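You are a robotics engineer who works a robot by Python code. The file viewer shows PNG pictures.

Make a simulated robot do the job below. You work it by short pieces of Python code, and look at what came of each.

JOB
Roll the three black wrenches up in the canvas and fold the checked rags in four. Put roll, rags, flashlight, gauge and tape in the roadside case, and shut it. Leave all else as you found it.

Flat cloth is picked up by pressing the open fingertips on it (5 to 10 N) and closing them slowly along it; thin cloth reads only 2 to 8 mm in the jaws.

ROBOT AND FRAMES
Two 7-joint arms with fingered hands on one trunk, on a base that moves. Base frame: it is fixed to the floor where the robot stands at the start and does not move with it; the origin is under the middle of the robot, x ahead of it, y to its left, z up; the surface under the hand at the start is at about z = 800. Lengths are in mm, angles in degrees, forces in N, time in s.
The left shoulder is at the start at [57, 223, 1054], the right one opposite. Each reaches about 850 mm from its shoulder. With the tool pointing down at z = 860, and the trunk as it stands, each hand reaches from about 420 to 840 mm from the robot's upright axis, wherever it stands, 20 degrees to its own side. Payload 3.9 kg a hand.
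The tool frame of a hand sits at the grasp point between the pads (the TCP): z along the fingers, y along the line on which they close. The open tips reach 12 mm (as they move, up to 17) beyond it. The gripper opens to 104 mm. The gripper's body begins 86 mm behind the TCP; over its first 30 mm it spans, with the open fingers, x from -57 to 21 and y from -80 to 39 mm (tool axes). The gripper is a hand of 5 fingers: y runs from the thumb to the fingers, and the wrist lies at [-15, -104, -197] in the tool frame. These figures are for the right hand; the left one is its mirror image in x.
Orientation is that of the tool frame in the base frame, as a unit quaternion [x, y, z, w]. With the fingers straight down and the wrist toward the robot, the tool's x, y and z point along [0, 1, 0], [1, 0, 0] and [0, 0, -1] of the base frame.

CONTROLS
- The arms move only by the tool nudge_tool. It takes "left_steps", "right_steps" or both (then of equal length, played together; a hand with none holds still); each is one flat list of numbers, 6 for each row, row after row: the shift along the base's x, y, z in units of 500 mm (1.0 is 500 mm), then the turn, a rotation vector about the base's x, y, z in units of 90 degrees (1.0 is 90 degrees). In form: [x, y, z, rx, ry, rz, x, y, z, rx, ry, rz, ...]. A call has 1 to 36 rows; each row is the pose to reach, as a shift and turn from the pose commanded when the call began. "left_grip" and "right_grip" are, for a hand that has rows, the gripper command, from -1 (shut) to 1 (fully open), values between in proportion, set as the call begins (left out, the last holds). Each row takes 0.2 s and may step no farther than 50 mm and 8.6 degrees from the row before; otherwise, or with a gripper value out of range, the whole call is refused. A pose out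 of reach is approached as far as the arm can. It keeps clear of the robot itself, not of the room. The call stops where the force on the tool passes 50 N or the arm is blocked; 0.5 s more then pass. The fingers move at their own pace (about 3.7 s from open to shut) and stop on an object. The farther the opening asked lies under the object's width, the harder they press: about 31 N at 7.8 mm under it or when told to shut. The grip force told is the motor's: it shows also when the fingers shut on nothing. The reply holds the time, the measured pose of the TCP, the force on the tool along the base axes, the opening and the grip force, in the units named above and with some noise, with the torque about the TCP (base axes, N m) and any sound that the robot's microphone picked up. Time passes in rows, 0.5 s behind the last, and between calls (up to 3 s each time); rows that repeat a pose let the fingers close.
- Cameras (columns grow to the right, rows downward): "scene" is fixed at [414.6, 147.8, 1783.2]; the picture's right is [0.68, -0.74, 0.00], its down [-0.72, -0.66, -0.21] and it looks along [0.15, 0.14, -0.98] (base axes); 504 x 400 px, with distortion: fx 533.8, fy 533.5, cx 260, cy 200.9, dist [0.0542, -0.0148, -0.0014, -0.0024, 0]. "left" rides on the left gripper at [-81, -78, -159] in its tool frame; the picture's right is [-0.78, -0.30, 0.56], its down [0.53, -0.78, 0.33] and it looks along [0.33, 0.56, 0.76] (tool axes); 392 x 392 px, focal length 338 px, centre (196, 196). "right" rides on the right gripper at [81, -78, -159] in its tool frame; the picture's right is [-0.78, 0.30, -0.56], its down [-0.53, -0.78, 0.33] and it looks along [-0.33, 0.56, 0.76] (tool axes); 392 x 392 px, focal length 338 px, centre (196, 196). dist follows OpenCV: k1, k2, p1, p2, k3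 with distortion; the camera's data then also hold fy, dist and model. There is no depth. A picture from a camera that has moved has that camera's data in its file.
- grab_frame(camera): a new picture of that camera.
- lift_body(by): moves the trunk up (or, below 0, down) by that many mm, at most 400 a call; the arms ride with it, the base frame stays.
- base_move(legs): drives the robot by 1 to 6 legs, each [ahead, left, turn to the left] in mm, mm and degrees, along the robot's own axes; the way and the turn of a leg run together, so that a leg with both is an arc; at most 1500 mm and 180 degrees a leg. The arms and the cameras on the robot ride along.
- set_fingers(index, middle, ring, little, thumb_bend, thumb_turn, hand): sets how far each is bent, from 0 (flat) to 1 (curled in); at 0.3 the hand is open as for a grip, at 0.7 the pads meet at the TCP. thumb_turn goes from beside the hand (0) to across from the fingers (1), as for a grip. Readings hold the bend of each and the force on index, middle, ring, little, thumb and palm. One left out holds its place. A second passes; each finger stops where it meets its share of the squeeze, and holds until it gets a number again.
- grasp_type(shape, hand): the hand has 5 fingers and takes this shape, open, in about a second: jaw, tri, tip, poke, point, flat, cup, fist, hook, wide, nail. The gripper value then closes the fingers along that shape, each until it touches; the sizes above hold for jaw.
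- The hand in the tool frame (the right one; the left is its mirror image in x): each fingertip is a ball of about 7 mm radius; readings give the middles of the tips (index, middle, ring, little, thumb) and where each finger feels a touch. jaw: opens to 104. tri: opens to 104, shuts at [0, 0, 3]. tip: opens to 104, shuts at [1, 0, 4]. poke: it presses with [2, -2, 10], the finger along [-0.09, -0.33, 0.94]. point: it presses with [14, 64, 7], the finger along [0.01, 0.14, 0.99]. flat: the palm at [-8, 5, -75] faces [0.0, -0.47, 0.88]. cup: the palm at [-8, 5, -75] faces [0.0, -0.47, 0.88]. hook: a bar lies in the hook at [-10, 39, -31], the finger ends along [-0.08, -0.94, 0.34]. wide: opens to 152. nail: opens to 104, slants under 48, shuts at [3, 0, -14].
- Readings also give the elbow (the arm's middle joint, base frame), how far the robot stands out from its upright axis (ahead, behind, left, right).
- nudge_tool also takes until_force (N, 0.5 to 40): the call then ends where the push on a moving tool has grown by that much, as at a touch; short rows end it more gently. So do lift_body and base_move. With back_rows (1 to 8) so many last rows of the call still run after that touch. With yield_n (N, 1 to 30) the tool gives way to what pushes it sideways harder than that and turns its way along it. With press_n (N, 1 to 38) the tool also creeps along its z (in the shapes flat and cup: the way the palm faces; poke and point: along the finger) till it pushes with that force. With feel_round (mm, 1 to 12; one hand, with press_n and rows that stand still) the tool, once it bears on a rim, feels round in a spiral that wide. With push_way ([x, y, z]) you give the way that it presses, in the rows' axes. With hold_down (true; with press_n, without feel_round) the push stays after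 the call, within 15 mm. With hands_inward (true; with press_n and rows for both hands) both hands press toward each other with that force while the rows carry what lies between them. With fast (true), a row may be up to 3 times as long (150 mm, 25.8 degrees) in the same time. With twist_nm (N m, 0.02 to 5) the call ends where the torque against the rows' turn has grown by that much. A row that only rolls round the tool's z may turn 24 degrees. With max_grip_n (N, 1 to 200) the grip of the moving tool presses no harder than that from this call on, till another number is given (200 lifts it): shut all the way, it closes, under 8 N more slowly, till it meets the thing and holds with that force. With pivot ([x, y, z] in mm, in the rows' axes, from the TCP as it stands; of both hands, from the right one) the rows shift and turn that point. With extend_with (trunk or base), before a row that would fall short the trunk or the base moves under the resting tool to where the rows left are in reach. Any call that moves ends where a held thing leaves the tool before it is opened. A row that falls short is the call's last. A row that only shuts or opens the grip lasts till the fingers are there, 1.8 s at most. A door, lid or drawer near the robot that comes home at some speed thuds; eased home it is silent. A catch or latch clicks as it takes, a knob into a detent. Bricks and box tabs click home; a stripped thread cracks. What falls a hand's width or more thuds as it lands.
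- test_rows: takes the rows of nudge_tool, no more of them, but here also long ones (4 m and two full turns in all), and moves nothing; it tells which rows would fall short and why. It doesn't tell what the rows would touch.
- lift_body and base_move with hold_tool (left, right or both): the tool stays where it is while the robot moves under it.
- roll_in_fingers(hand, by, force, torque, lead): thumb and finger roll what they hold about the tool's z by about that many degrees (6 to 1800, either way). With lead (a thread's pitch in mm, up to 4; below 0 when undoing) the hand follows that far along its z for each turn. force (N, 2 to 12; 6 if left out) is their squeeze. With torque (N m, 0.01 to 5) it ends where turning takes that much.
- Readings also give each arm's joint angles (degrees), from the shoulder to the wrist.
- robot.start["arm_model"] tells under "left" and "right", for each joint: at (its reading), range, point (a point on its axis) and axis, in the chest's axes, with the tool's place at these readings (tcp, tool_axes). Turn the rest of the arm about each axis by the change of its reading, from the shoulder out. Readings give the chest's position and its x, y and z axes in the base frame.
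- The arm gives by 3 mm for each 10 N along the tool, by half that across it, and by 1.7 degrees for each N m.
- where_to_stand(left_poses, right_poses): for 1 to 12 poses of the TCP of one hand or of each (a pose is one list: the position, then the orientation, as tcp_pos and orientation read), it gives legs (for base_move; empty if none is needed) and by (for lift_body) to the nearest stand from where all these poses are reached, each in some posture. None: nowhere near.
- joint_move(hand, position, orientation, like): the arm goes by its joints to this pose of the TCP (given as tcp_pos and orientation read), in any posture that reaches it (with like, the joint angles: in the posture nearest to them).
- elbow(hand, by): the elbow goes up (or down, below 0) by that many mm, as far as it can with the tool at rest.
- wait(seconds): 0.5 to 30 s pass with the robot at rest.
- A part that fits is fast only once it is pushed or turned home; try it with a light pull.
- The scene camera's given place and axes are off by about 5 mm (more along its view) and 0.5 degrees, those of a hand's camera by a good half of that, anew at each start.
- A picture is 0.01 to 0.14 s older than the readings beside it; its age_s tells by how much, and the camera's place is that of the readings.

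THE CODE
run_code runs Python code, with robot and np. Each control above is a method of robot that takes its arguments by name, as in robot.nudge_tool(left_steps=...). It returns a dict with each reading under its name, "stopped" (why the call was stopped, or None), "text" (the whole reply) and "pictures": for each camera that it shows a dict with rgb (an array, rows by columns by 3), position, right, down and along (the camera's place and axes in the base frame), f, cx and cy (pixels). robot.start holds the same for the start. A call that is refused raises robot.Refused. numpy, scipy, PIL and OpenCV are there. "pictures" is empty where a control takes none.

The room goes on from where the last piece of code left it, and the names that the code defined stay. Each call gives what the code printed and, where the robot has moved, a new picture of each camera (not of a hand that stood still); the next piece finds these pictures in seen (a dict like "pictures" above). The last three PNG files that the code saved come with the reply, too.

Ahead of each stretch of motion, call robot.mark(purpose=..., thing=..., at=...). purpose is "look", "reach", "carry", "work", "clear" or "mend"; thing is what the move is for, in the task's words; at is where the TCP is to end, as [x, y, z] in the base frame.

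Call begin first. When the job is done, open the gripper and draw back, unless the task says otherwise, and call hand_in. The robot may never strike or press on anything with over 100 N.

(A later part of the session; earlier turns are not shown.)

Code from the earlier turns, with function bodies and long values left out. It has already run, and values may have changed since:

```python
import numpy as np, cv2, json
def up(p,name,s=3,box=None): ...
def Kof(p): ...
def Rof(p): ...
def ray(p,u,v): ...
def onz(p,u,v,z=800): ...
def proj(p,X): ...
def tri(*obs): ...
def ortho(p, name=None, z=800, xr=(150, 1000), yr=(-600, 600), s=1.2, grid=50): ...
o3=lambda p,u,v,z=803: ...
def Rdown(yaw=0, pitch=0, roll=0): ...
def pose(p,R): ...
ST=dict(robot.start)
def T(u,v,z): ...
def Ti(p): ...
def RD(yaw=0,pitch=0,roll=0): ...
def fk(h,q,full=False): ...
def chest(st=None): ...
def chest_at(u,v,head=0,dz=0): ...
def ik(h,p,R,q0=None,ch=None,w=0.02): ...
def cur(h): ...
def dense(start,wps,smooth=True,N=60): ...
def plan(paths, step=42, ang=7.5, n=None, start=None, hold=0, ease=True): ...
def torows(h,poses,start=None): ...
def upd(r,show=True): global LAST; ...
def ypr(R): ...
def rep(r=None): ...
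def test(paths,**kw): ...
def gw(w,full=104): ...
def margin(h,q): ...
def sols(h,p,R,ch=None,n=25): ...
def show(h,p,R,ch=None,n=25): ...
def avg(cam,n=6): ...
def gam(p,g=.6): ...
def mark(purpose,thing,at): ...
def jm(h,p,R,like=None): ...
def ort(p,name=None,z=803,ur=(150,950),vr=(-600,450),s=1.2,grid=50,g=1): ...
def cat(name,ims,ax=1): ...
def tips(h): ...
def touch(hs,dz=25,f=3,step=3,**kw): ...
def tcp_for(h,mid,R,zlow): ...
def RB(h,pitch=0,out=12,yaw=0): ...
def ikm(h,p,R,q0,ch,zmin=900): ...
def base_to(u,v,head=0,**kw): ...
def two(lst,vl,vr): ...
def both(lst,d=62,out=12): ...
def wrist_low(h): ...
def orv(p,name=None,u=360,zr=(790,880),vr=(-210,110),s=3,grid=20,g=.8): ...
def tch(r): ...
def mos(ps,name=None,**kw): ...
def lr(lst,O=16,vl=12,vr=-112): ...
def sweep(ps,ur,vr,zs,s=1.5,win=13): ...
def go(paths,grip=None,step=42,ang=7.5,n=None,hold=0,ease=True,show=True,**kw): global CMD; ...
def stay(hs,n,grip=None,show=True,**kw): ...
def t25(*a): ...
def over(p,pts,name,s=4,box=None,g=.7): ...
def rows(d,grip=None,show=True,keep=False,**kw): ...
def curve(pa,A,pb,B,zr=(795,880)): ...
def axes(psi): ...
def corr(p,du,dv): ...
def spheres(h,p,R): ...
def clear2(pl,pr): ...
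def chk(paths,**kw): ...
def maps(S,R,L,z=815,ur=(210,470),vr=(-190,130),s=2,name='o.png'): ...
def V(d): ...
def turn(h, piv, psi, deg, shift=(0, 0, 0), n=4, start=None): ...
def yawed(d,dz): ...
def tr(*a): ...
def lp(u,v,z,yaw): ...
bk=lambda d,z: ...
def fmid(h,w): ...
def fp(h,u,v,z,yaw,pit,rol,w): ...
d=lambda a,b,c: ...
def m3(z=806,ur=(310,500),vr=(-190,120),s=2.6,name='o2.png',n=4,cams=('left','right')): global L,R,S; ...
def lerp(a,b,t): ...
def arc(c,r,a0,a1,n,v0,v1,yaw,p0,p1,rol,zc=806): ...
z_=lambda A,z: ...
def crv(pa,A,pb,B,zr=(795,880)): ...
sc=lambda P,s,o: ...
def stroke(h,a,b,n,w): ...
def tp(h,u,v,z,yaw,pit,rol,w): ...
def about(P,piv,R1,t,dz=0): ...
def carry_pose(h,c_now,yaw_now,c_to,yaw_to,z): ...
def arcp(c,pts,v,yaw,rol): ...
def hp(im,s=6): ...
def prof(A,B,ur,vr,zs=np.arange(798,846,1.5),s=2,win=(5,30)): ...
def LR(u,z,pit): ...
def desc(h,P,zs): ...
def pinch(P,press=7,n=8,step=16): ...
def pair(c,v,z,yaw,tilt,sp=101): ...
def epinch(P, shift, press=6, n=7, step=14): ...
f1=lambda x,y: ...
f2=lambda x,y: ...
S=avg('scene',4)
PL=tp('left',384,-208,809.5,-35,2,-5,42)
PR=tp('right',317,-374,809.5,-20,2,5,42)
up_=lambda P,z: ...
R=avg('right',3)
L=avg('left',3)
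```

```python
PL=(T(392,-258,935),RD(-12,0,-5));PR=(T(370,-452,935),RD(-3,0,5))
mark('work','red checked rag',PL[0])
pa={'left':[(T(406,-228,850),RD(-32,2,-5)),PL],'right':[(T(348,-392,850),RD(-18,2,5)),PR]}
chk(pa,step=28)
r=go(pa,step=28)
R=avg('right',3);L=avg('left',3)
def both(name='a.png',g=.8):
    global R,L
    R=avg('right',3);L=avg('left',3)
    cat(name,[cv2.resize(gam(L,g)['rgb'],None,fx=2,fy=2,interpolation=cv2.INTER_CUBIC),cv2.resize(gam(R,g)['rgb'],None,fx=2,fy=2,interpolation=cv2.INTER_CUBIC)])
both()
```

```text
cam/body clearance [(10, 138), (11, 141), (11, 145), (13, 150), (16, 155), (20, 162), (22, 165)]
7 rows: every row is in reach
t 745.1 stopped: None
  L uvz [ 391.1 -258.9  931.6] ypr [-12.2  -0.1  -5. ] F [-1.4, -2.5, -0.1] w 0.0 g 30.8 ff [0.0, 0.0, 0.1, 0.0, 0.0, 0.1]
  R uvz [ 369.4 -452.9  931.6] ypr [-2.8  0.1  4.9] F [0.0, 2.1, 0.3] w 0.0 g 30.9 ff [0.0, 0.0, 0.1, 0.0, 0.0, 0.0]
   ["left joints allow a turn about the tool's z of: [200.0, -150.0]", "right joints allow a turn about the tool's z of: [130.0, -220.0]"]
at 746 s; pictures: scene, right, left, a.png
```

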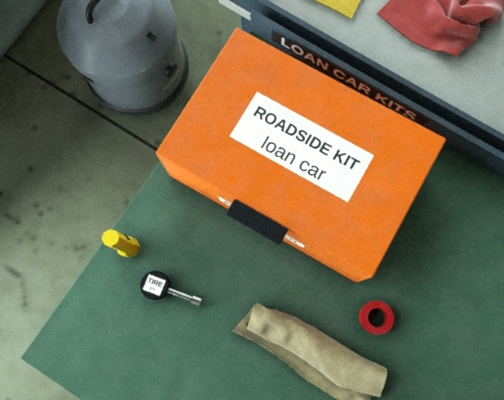

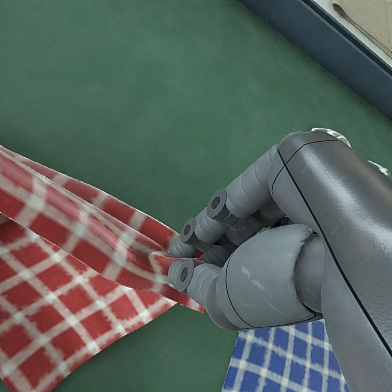

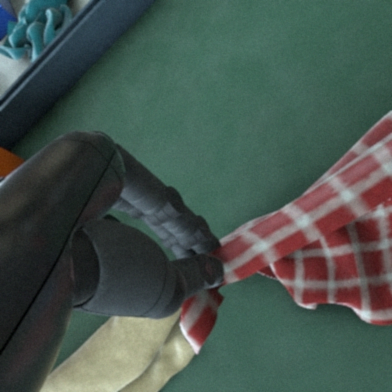

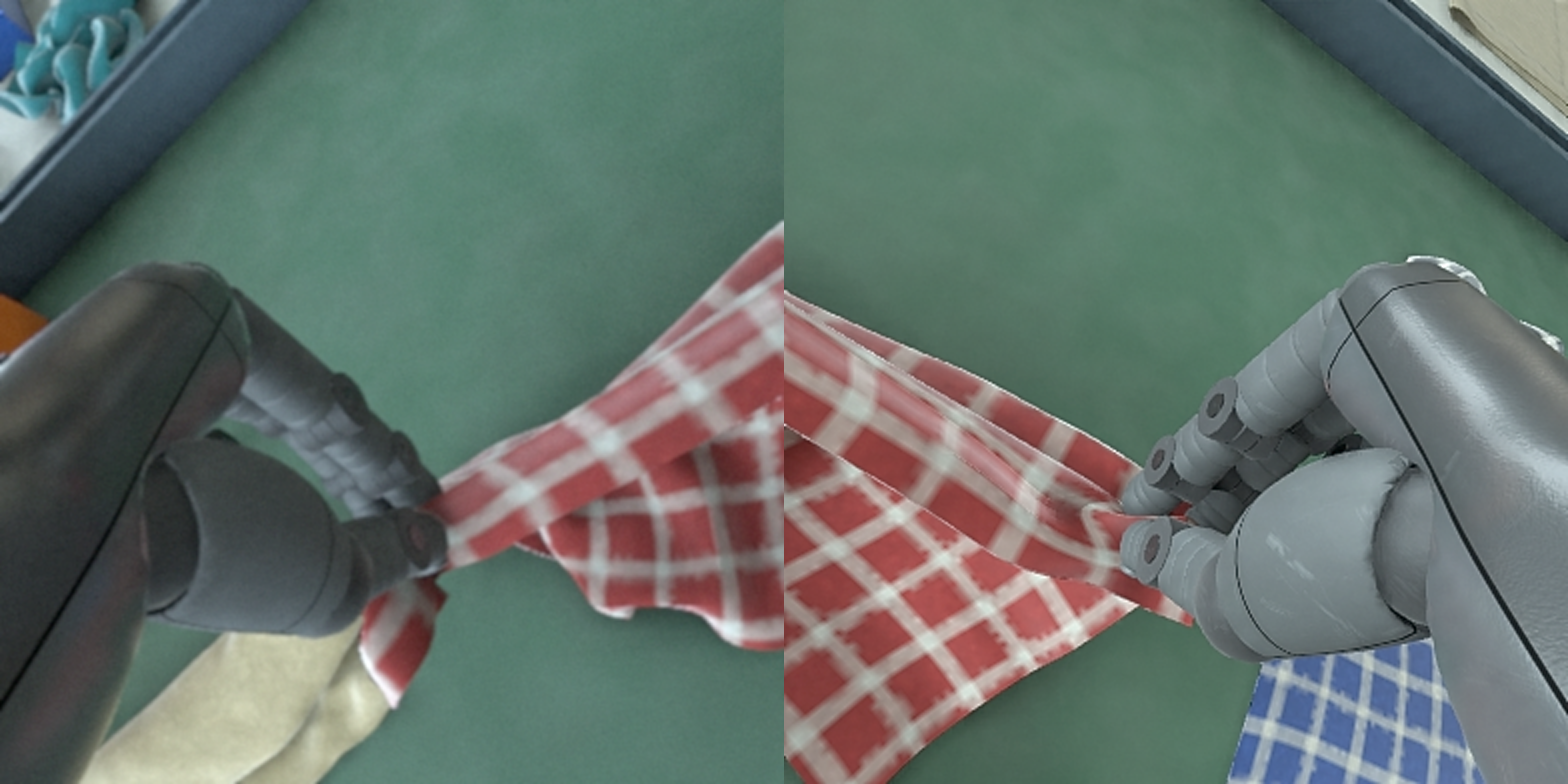

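```python
PL=(T(375,-272,1065),RD(-5,0,-7));PR=(T(375,-460,1065),RD(5,0,7))
mark('work','red checked rag',PL[0])
pa={'left':[(T(388,-264,965),RD(-11,0,-6)),PL],'right':[(T(371,-451,965),RD(0,0,6)),PR]}
chk(pa,step=30)
r=go(pa,step=30)
both()
```

```text
cam/body clearance [(22, 160), (23, 156), (22, 155), (23, 155), (26, 157), (28, 159)]
6 rows: every row is in reach
t 747.9 stopped: None
  L uvz [ 375.5 -270.5 1064.3] ypr [-4.9 -0.4 -6.9] F [-1.1, -0.1, 0.2] w 0.0 g 30.9 ff [0.0, 0.1, 0.0, 0.0, 0.0, 0.0]
  R uvz [ 375.2 -459.7 1064.9] ypr [ 5.1 -0.4  7.1] F [0.2, -0.3, 0.1] w 0.0 g 31.7 ff [0.1, 0.1, 0.0, 0.1, 0.0, 0.0]
   ["left joints allow a turn about the tool's z of: [140.0, -130.0]", "right joints allow a turn about the tool's z of: [120.0, -140.0]"]
at 750 s; pictures: scene, right, left, a.png
```

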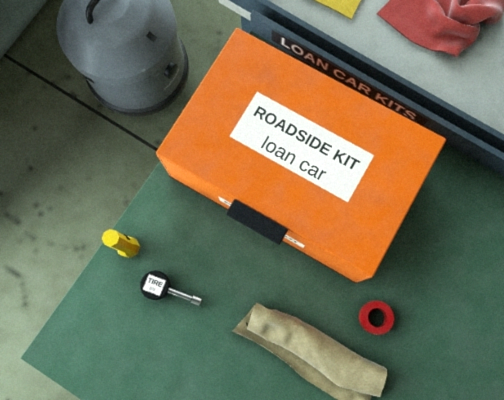

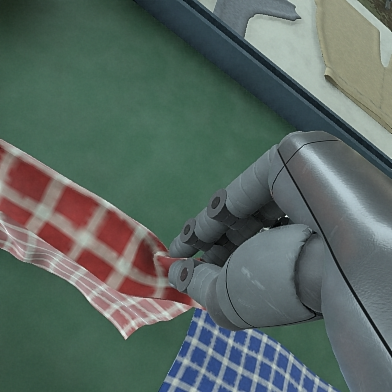

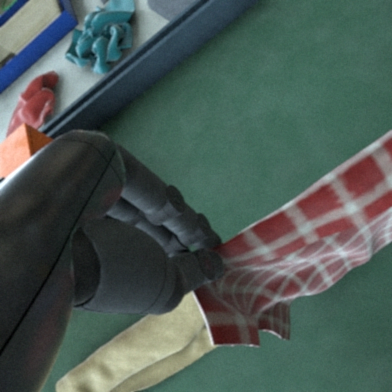

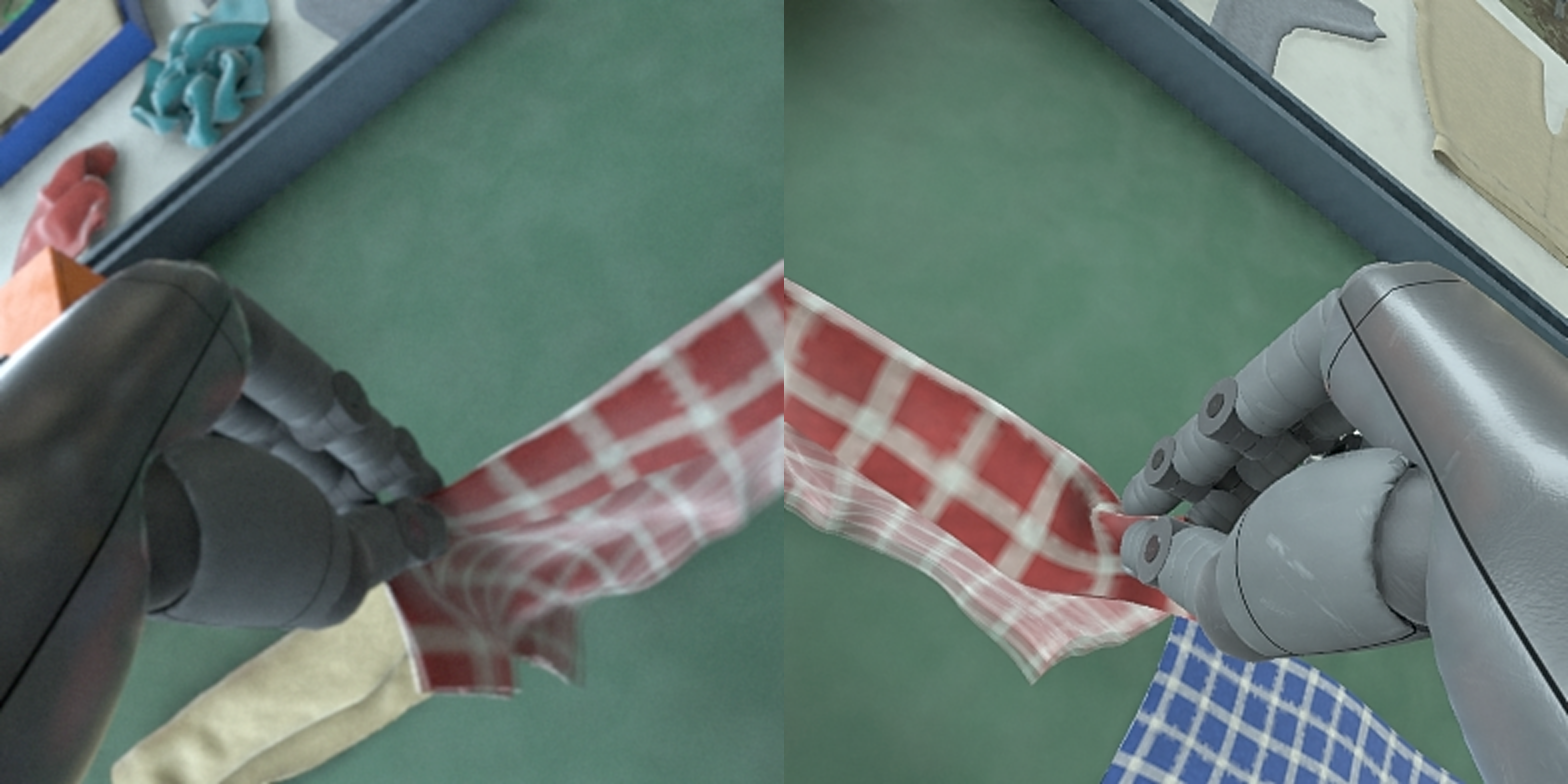

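```python
R=avg('right',5);L=avg('left',5)
up(gam(L,.8),'l.png',4,(160,200,392,392));up(gam(R,.8),'r.png',4,(0,200,232,392))
m3(z=822,ur=(280,480),vr=(-560,-180),s=2.4,name='o2.png')
```

```text
at 750 s; pictures: l.png, r.png, o2.png
```

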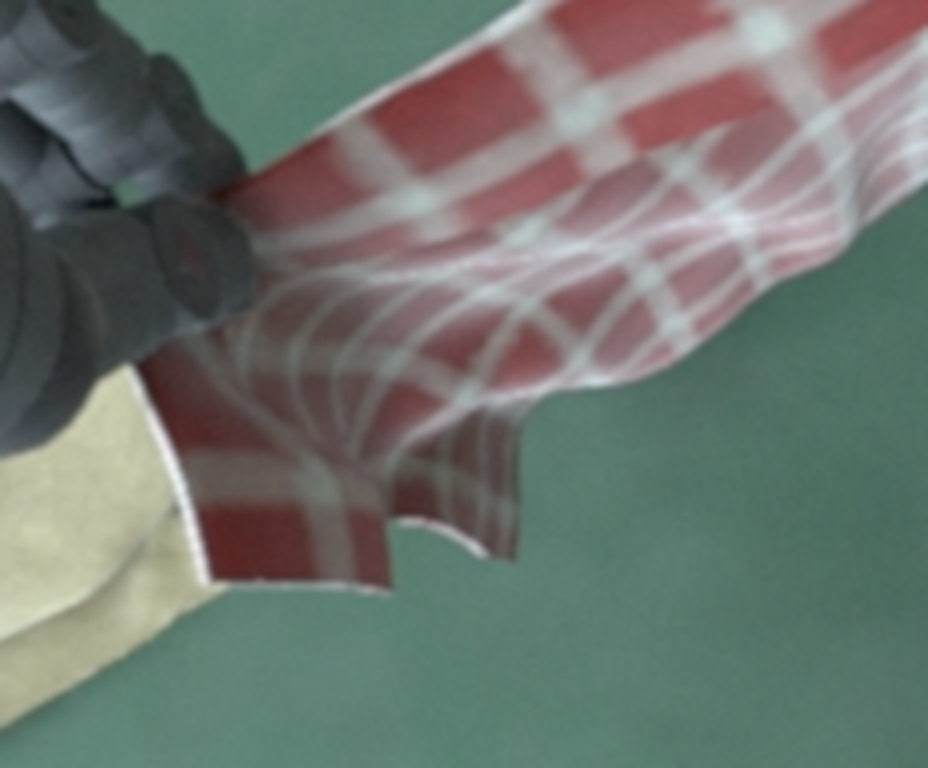

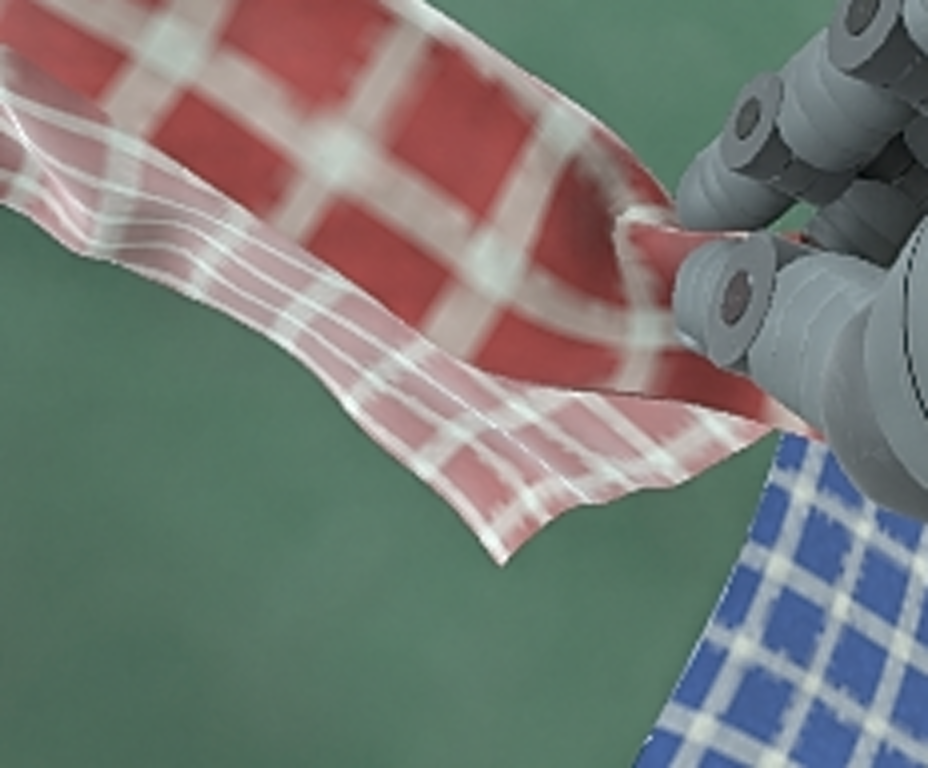

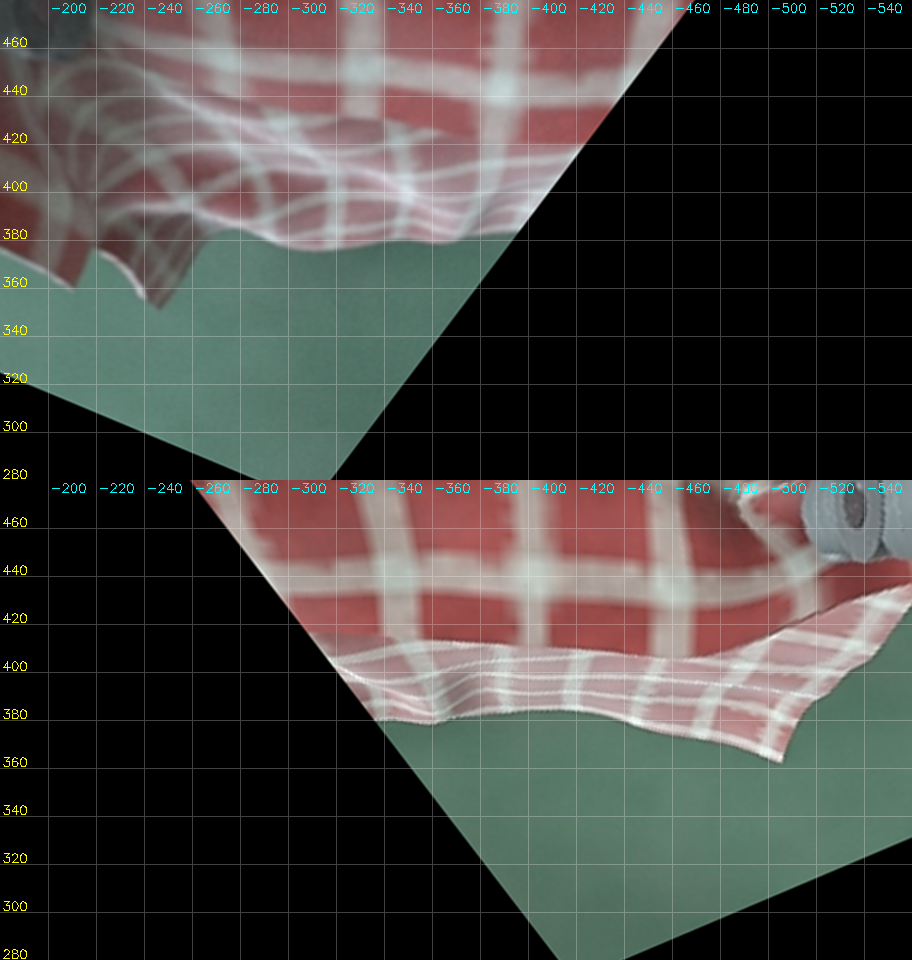

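```python
def two(u,z,vl,vr,pit=0,yw=5,rl=7,du=0): return (T(u+du,vl,z),RD(-yw,pit,-rl)),(T(u-du,vr,z),RD(yw,pit,rl))
W=[two(340,1040,-285,-475),two(352,1010,-292,-482),two(430,945,-292,-482),two(515,880,-292,-482)]
pa={'left':[w[0] for w in W],'right':[w[1] for w in W]}
mark('work','red checked rag',W[-1][0][0])
chk(pa,step=24)
r=go(pa,step=24)
both()
m3(z=803,ur=(300,560),vr=(-560,-180),s=2.2,name='o2.png')
```

```text
cam/body clearance [(29, 160), (30, 161), (30, 161), (30, 161), (30, 161), (30, 161), (30, 161), (30, 161), (30, 161), (30, 161), (30, 161), (30, 161), (30, 161), (30, 161)]
14 rows: every row is in reach
t 753.6 stopped: None
  L uvz [ 514.5 -292.8  879.7] ypr [-5.1  0.2 -7. ] F [-1.0, 0.1, 0.1] w 0.0 g 31.0 ff [0.0, 0.0, 0.1, 0.1, 0.0, 0.0]
  R uvz [ 514.8 -482.5  880.2] ypr [4.9 0.1 7. ] F [0.1, -0.2, 0.1] w 0.0 g 30.8 ff [0.1, 0.0, 0.0, 0.1, 0.0, 0.1]
   ["left joints allow a turn about the tool's z of: [90.0, -100.0]", "right joints allow a turn about the tool's z of: [100.0, -90.0]"]
at 754 s; pictures: scene, right, left, a.png, o2.png
```

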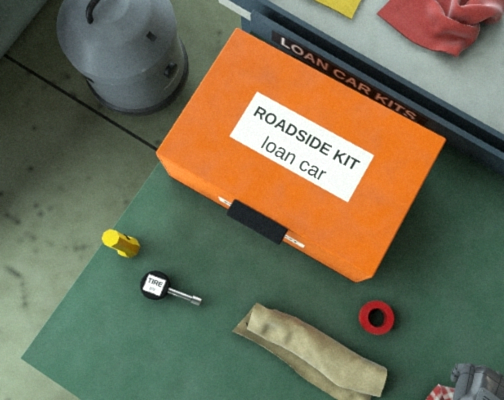

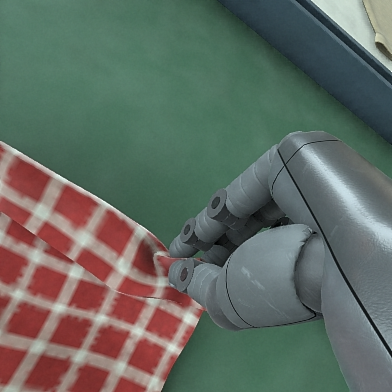

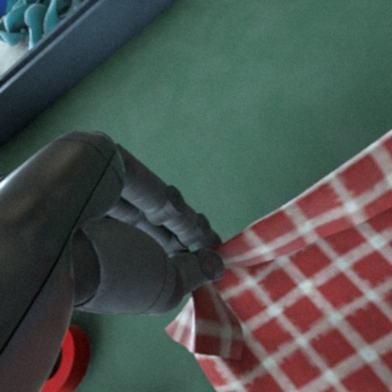

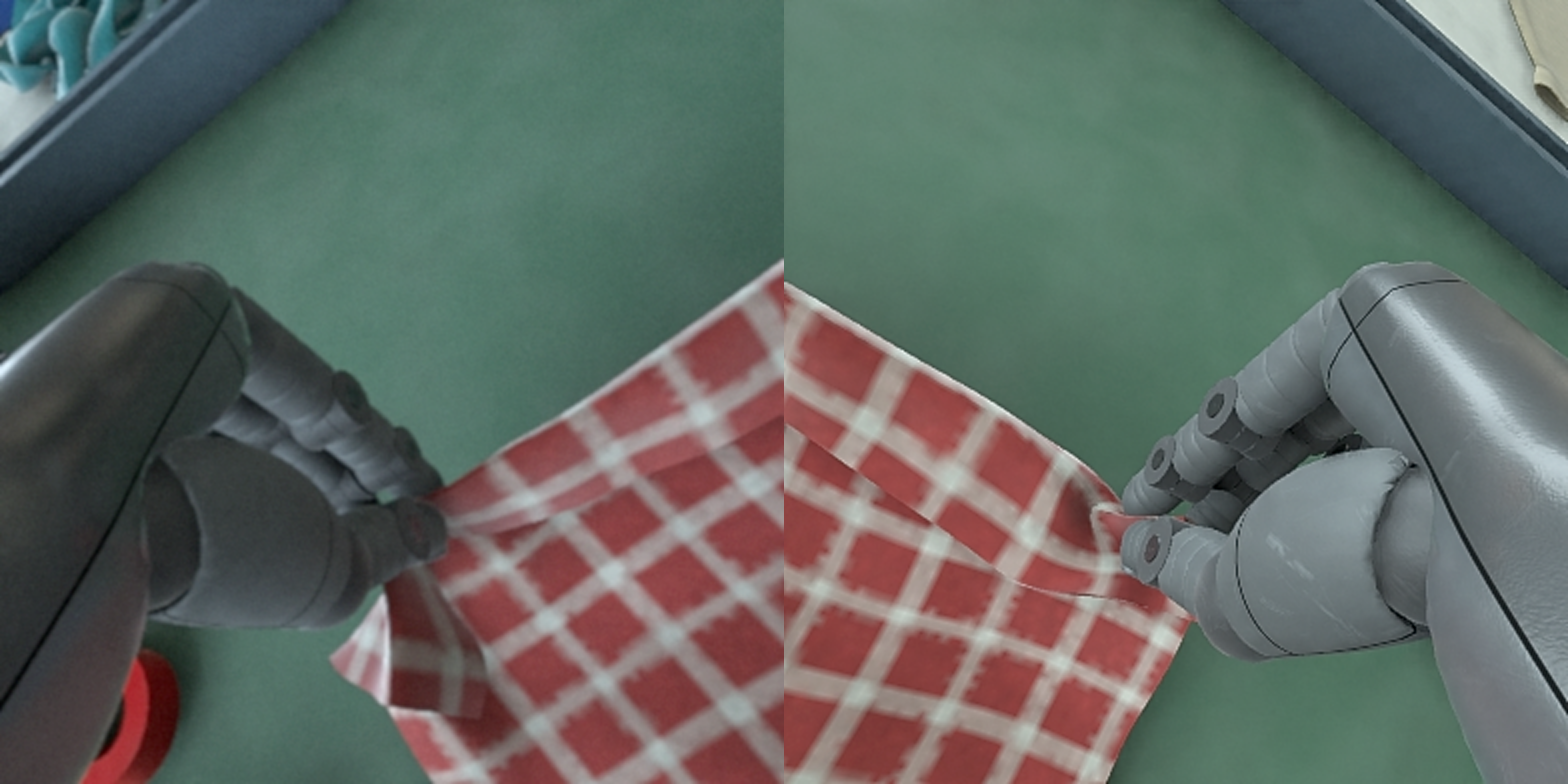

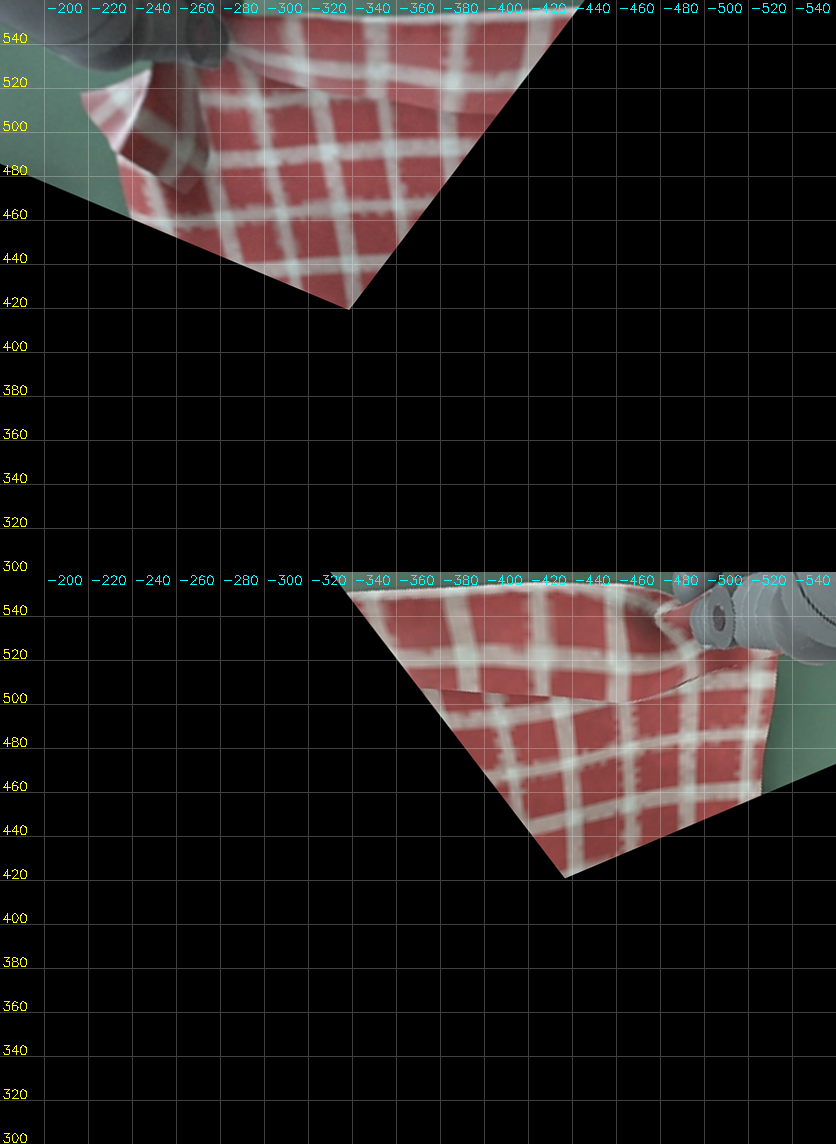

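```python
W=[two(470,872,-298,-488),two(415,856,-308,-498,du=-3)]
pa={'left':[w[0] for w in W],'right':[w[1] for w in W]}
mark('work','red checked rag',W[-1][0][0])
r=go(pa,step=24)
both()
m3(z=803,ur=(300,540),vr=(-560,-180),s=2.2,name='o2.png')
```

```text
t 755.3 stopped: None
  L uvz [ 412.  -307.9  855.9] ypr [-4.9  0.1 -7.2] F [-1.2, 0.1, 0.0] w 0.0 g 31.3 ff [0.0, 0.0, 0.0, 0.0, 0.0, 0.0]
  R uvz [ 418.4 -498.4  855.5] ypr [5.1 0.1 7. ] F [0.1, -0.1, 0.1] w 0.0 g 30.5 ff [0.0, 0.1, 0.1, 0.0, 0.1, 0.0]
   ["left joints allow a turn about the tool's z of: [200.0, -130.0]", "right joints allow a turn about the tool's z of: [130.0, -200.0]"]
at 755 s; pictures: scene, right, left, a.png, o2.png
```

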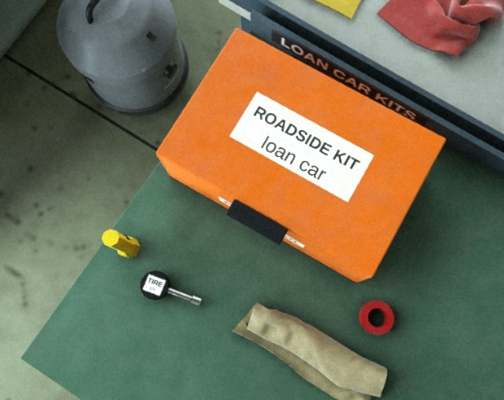

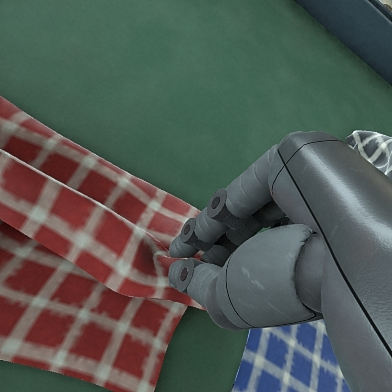

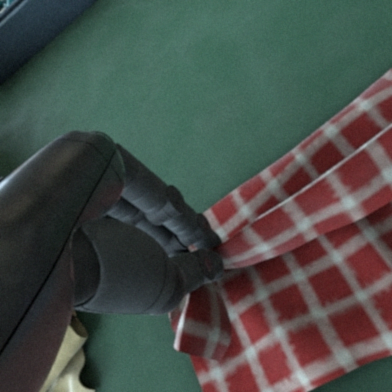

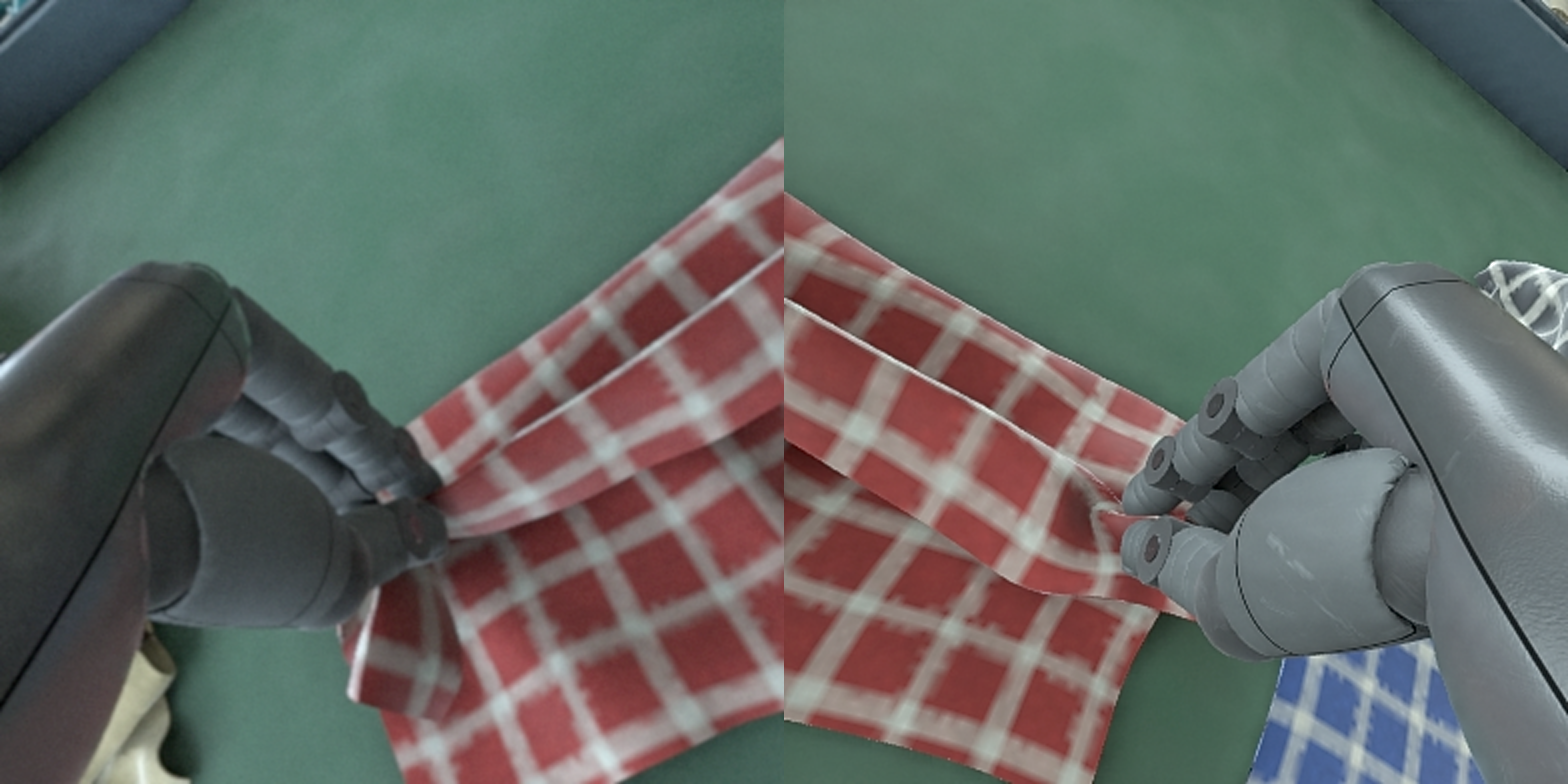

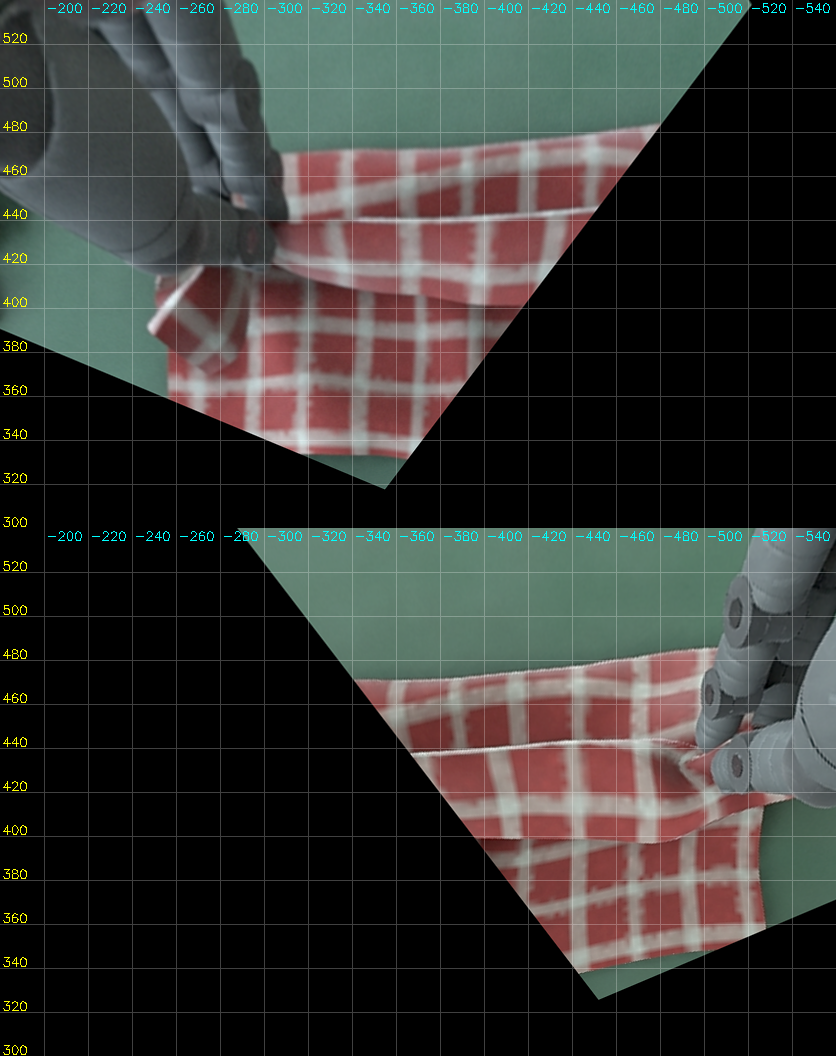

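```python
W=[((T(378,-296,850),RD(-10,0,-6)),(T(391,-486,850),RD(5,0,6))),((T(371,-306,832),RD(-10,1,-5)),(T(386,-496,832),RD(5,1,5))),((T(370,-316,817),RD(-8,2,-5)),(T(385,-505,817),RD(5,2,5)))]
pa={'left':[w[0] for w in W],'right':[w[1] for w in W]}
mark('work','red checked rag',W[-1][0][0])
chk(pa,step=18)
r=go(pa,step=18)
both()
m3(z=805,ur=(300,540),vr=(-560,-180),s=2.2,name='o2.png')
```

```text
cam/body clearance [(31, 160), (32, 159), (33, 157), (30, 157), (26, 157), (25, 157)]
6 rows: every row is in reach
t 757.1 stopped: None
  L uvz [ 370.5 -316.   817.1] ypr [-7.9  1.8 -5. ] F [-0.9, -0.1, 1.0] w 0.0 g 30.9 ff [0.1, 0.0, 0.0, 0.1, 0.0, 0.0]
  R uvz [ 384.2 -504.4  817. ] ypr [5.1 1.6 4.9] F [-0.1, 0.7, 1.2] w 0.0 g 30.9 ff [0.0, 0.0, 0.0, 0.1, 0.1, 0.0]
   ["left joints allow a turn about the tool's z of: [220.0, -110.0]", "right joints allow a turn about the tool's z of: [110.0, -40.0]"]
at 757 s; pictures: scene, right, left, a.png, o2.png
```

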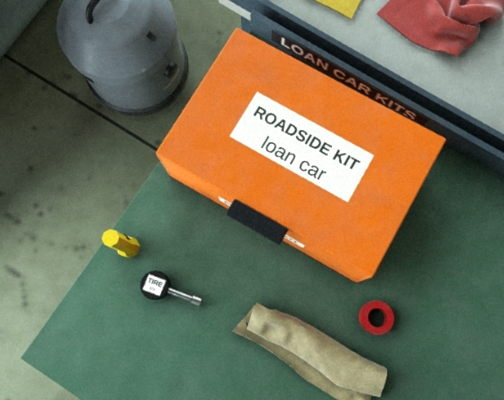

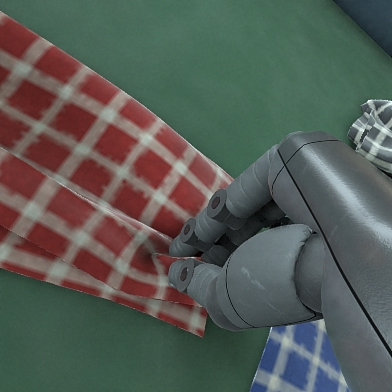

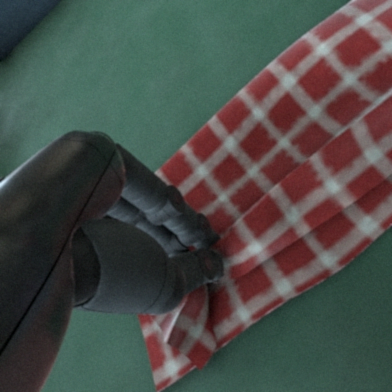

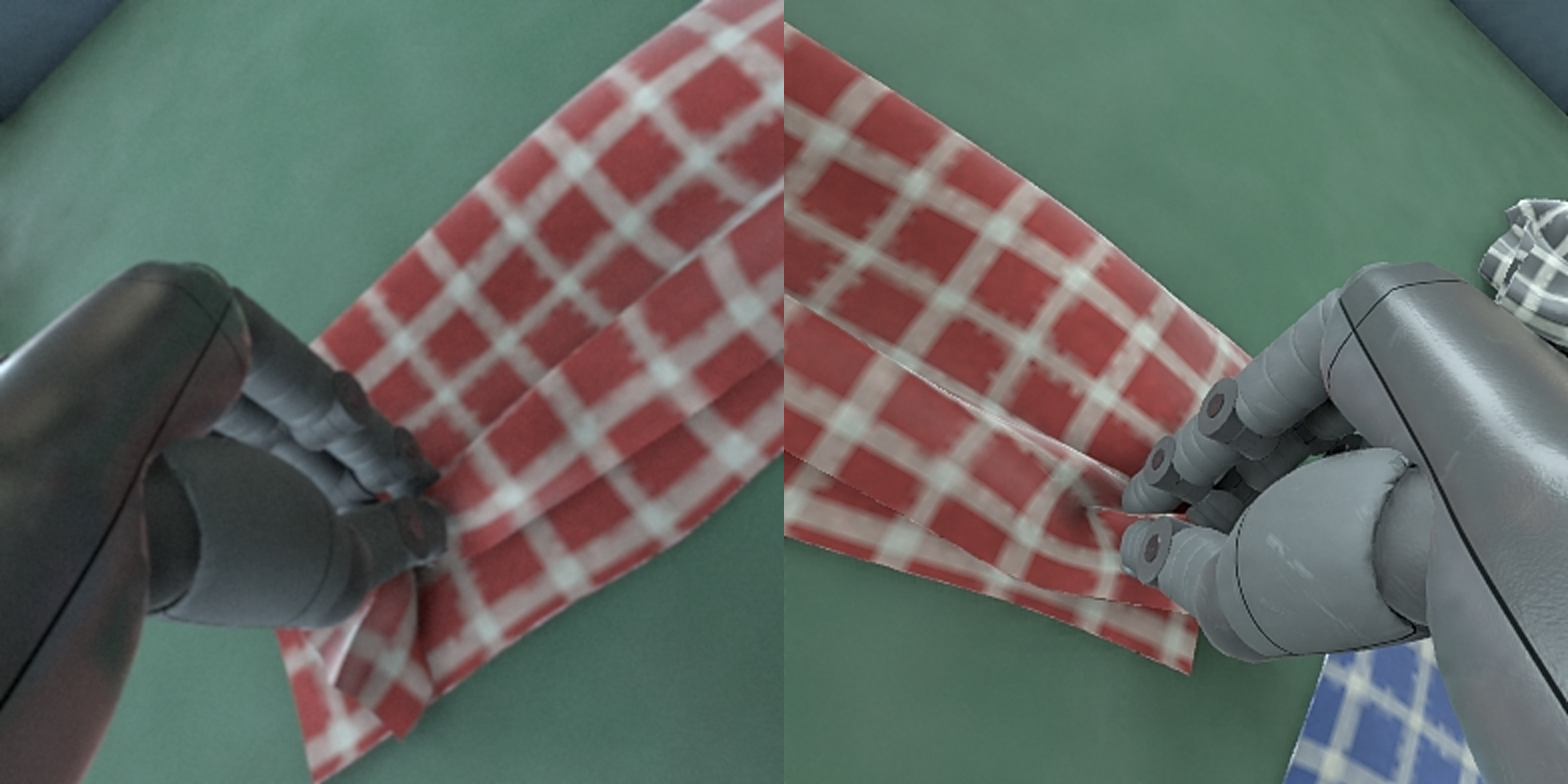

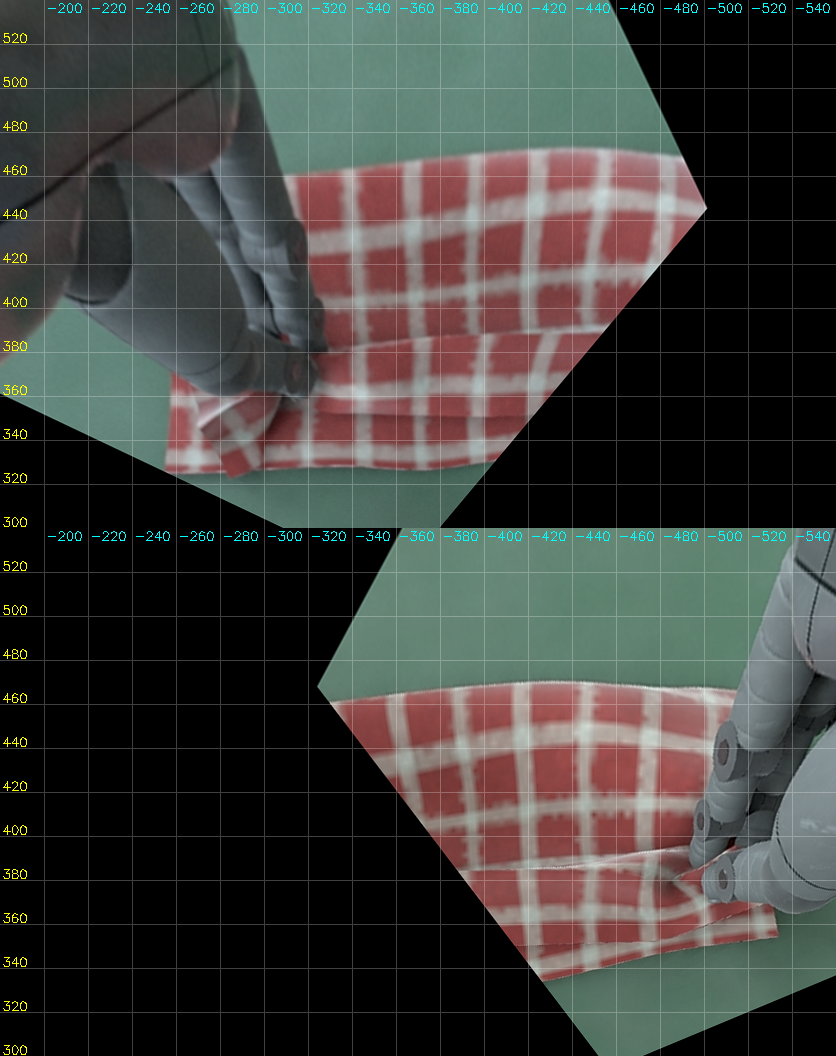

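```python
mark('clear','red checked rag',T(370,-316,880))
r=stay(['left','right'],8,gw(40),press_n=1.5)
both('b.png')
pa={h:[(cur(h)[0]+[0,0,20],cur(h)[1]),(cur(h)[0]+[0,0,75],cur(h)[1])] for h in('left','right')}
r=go(pa,step=25)
both()
m3(z=805,ur=(300,540),vr=(-560,-180),s=2.2,name='o2.png')
```

```text
t 760.2 stopped: None
  L uvz [ 370.4 -316.4  815. ] ypr [-7.9  1.8 -5. ] F [-1.3, 0.3, 0.2] w 42.0 g 0.0 ff [0.0, 0.0, 0.0, 0.1, 0.1, 0.1]
  R uvz [ 384.8 -504.1  814. ] ypr [5.1 2.  5.1] F [0.3, -0.2, 1.6] w 39.7 g 0.0 ff [0.0, 0.0, 0.1, 0.0, 0.0, 0.0]
   ["left joints allow a turn about the tool's z of: [220.0, -110.0]", "right joints allow a turn about the tool's z of: [110.0, -40.0]"]
t 761.6 stopped: None
  L uvz [ 370.5 -316.2  889.9] ypr [-7.9  1.8 -5. ] F [-1.5, 0.2, 0.4] w 42.0 g 0.1 ff [0.0, 0.1, 0.2, 0.0, 0.1, 0.0]
  R uvz [ 384.4 -504.9  888.6] ypr [5.1 1.9 5.1] F [0.2, -0.5, 0.2] w 39.9 g 0.0 ff [0.1, 0.1, 0.0, 0.0, 0.0, 0.1]
   ["left joints allow a turn about the tool's z of: [220.0, -110.0]", "right joints allow a turn about the tool's z of: [120.0, -220.0]"]
at 762 s; pictures: scene, right, left, b.png, a.png, o2.png
```

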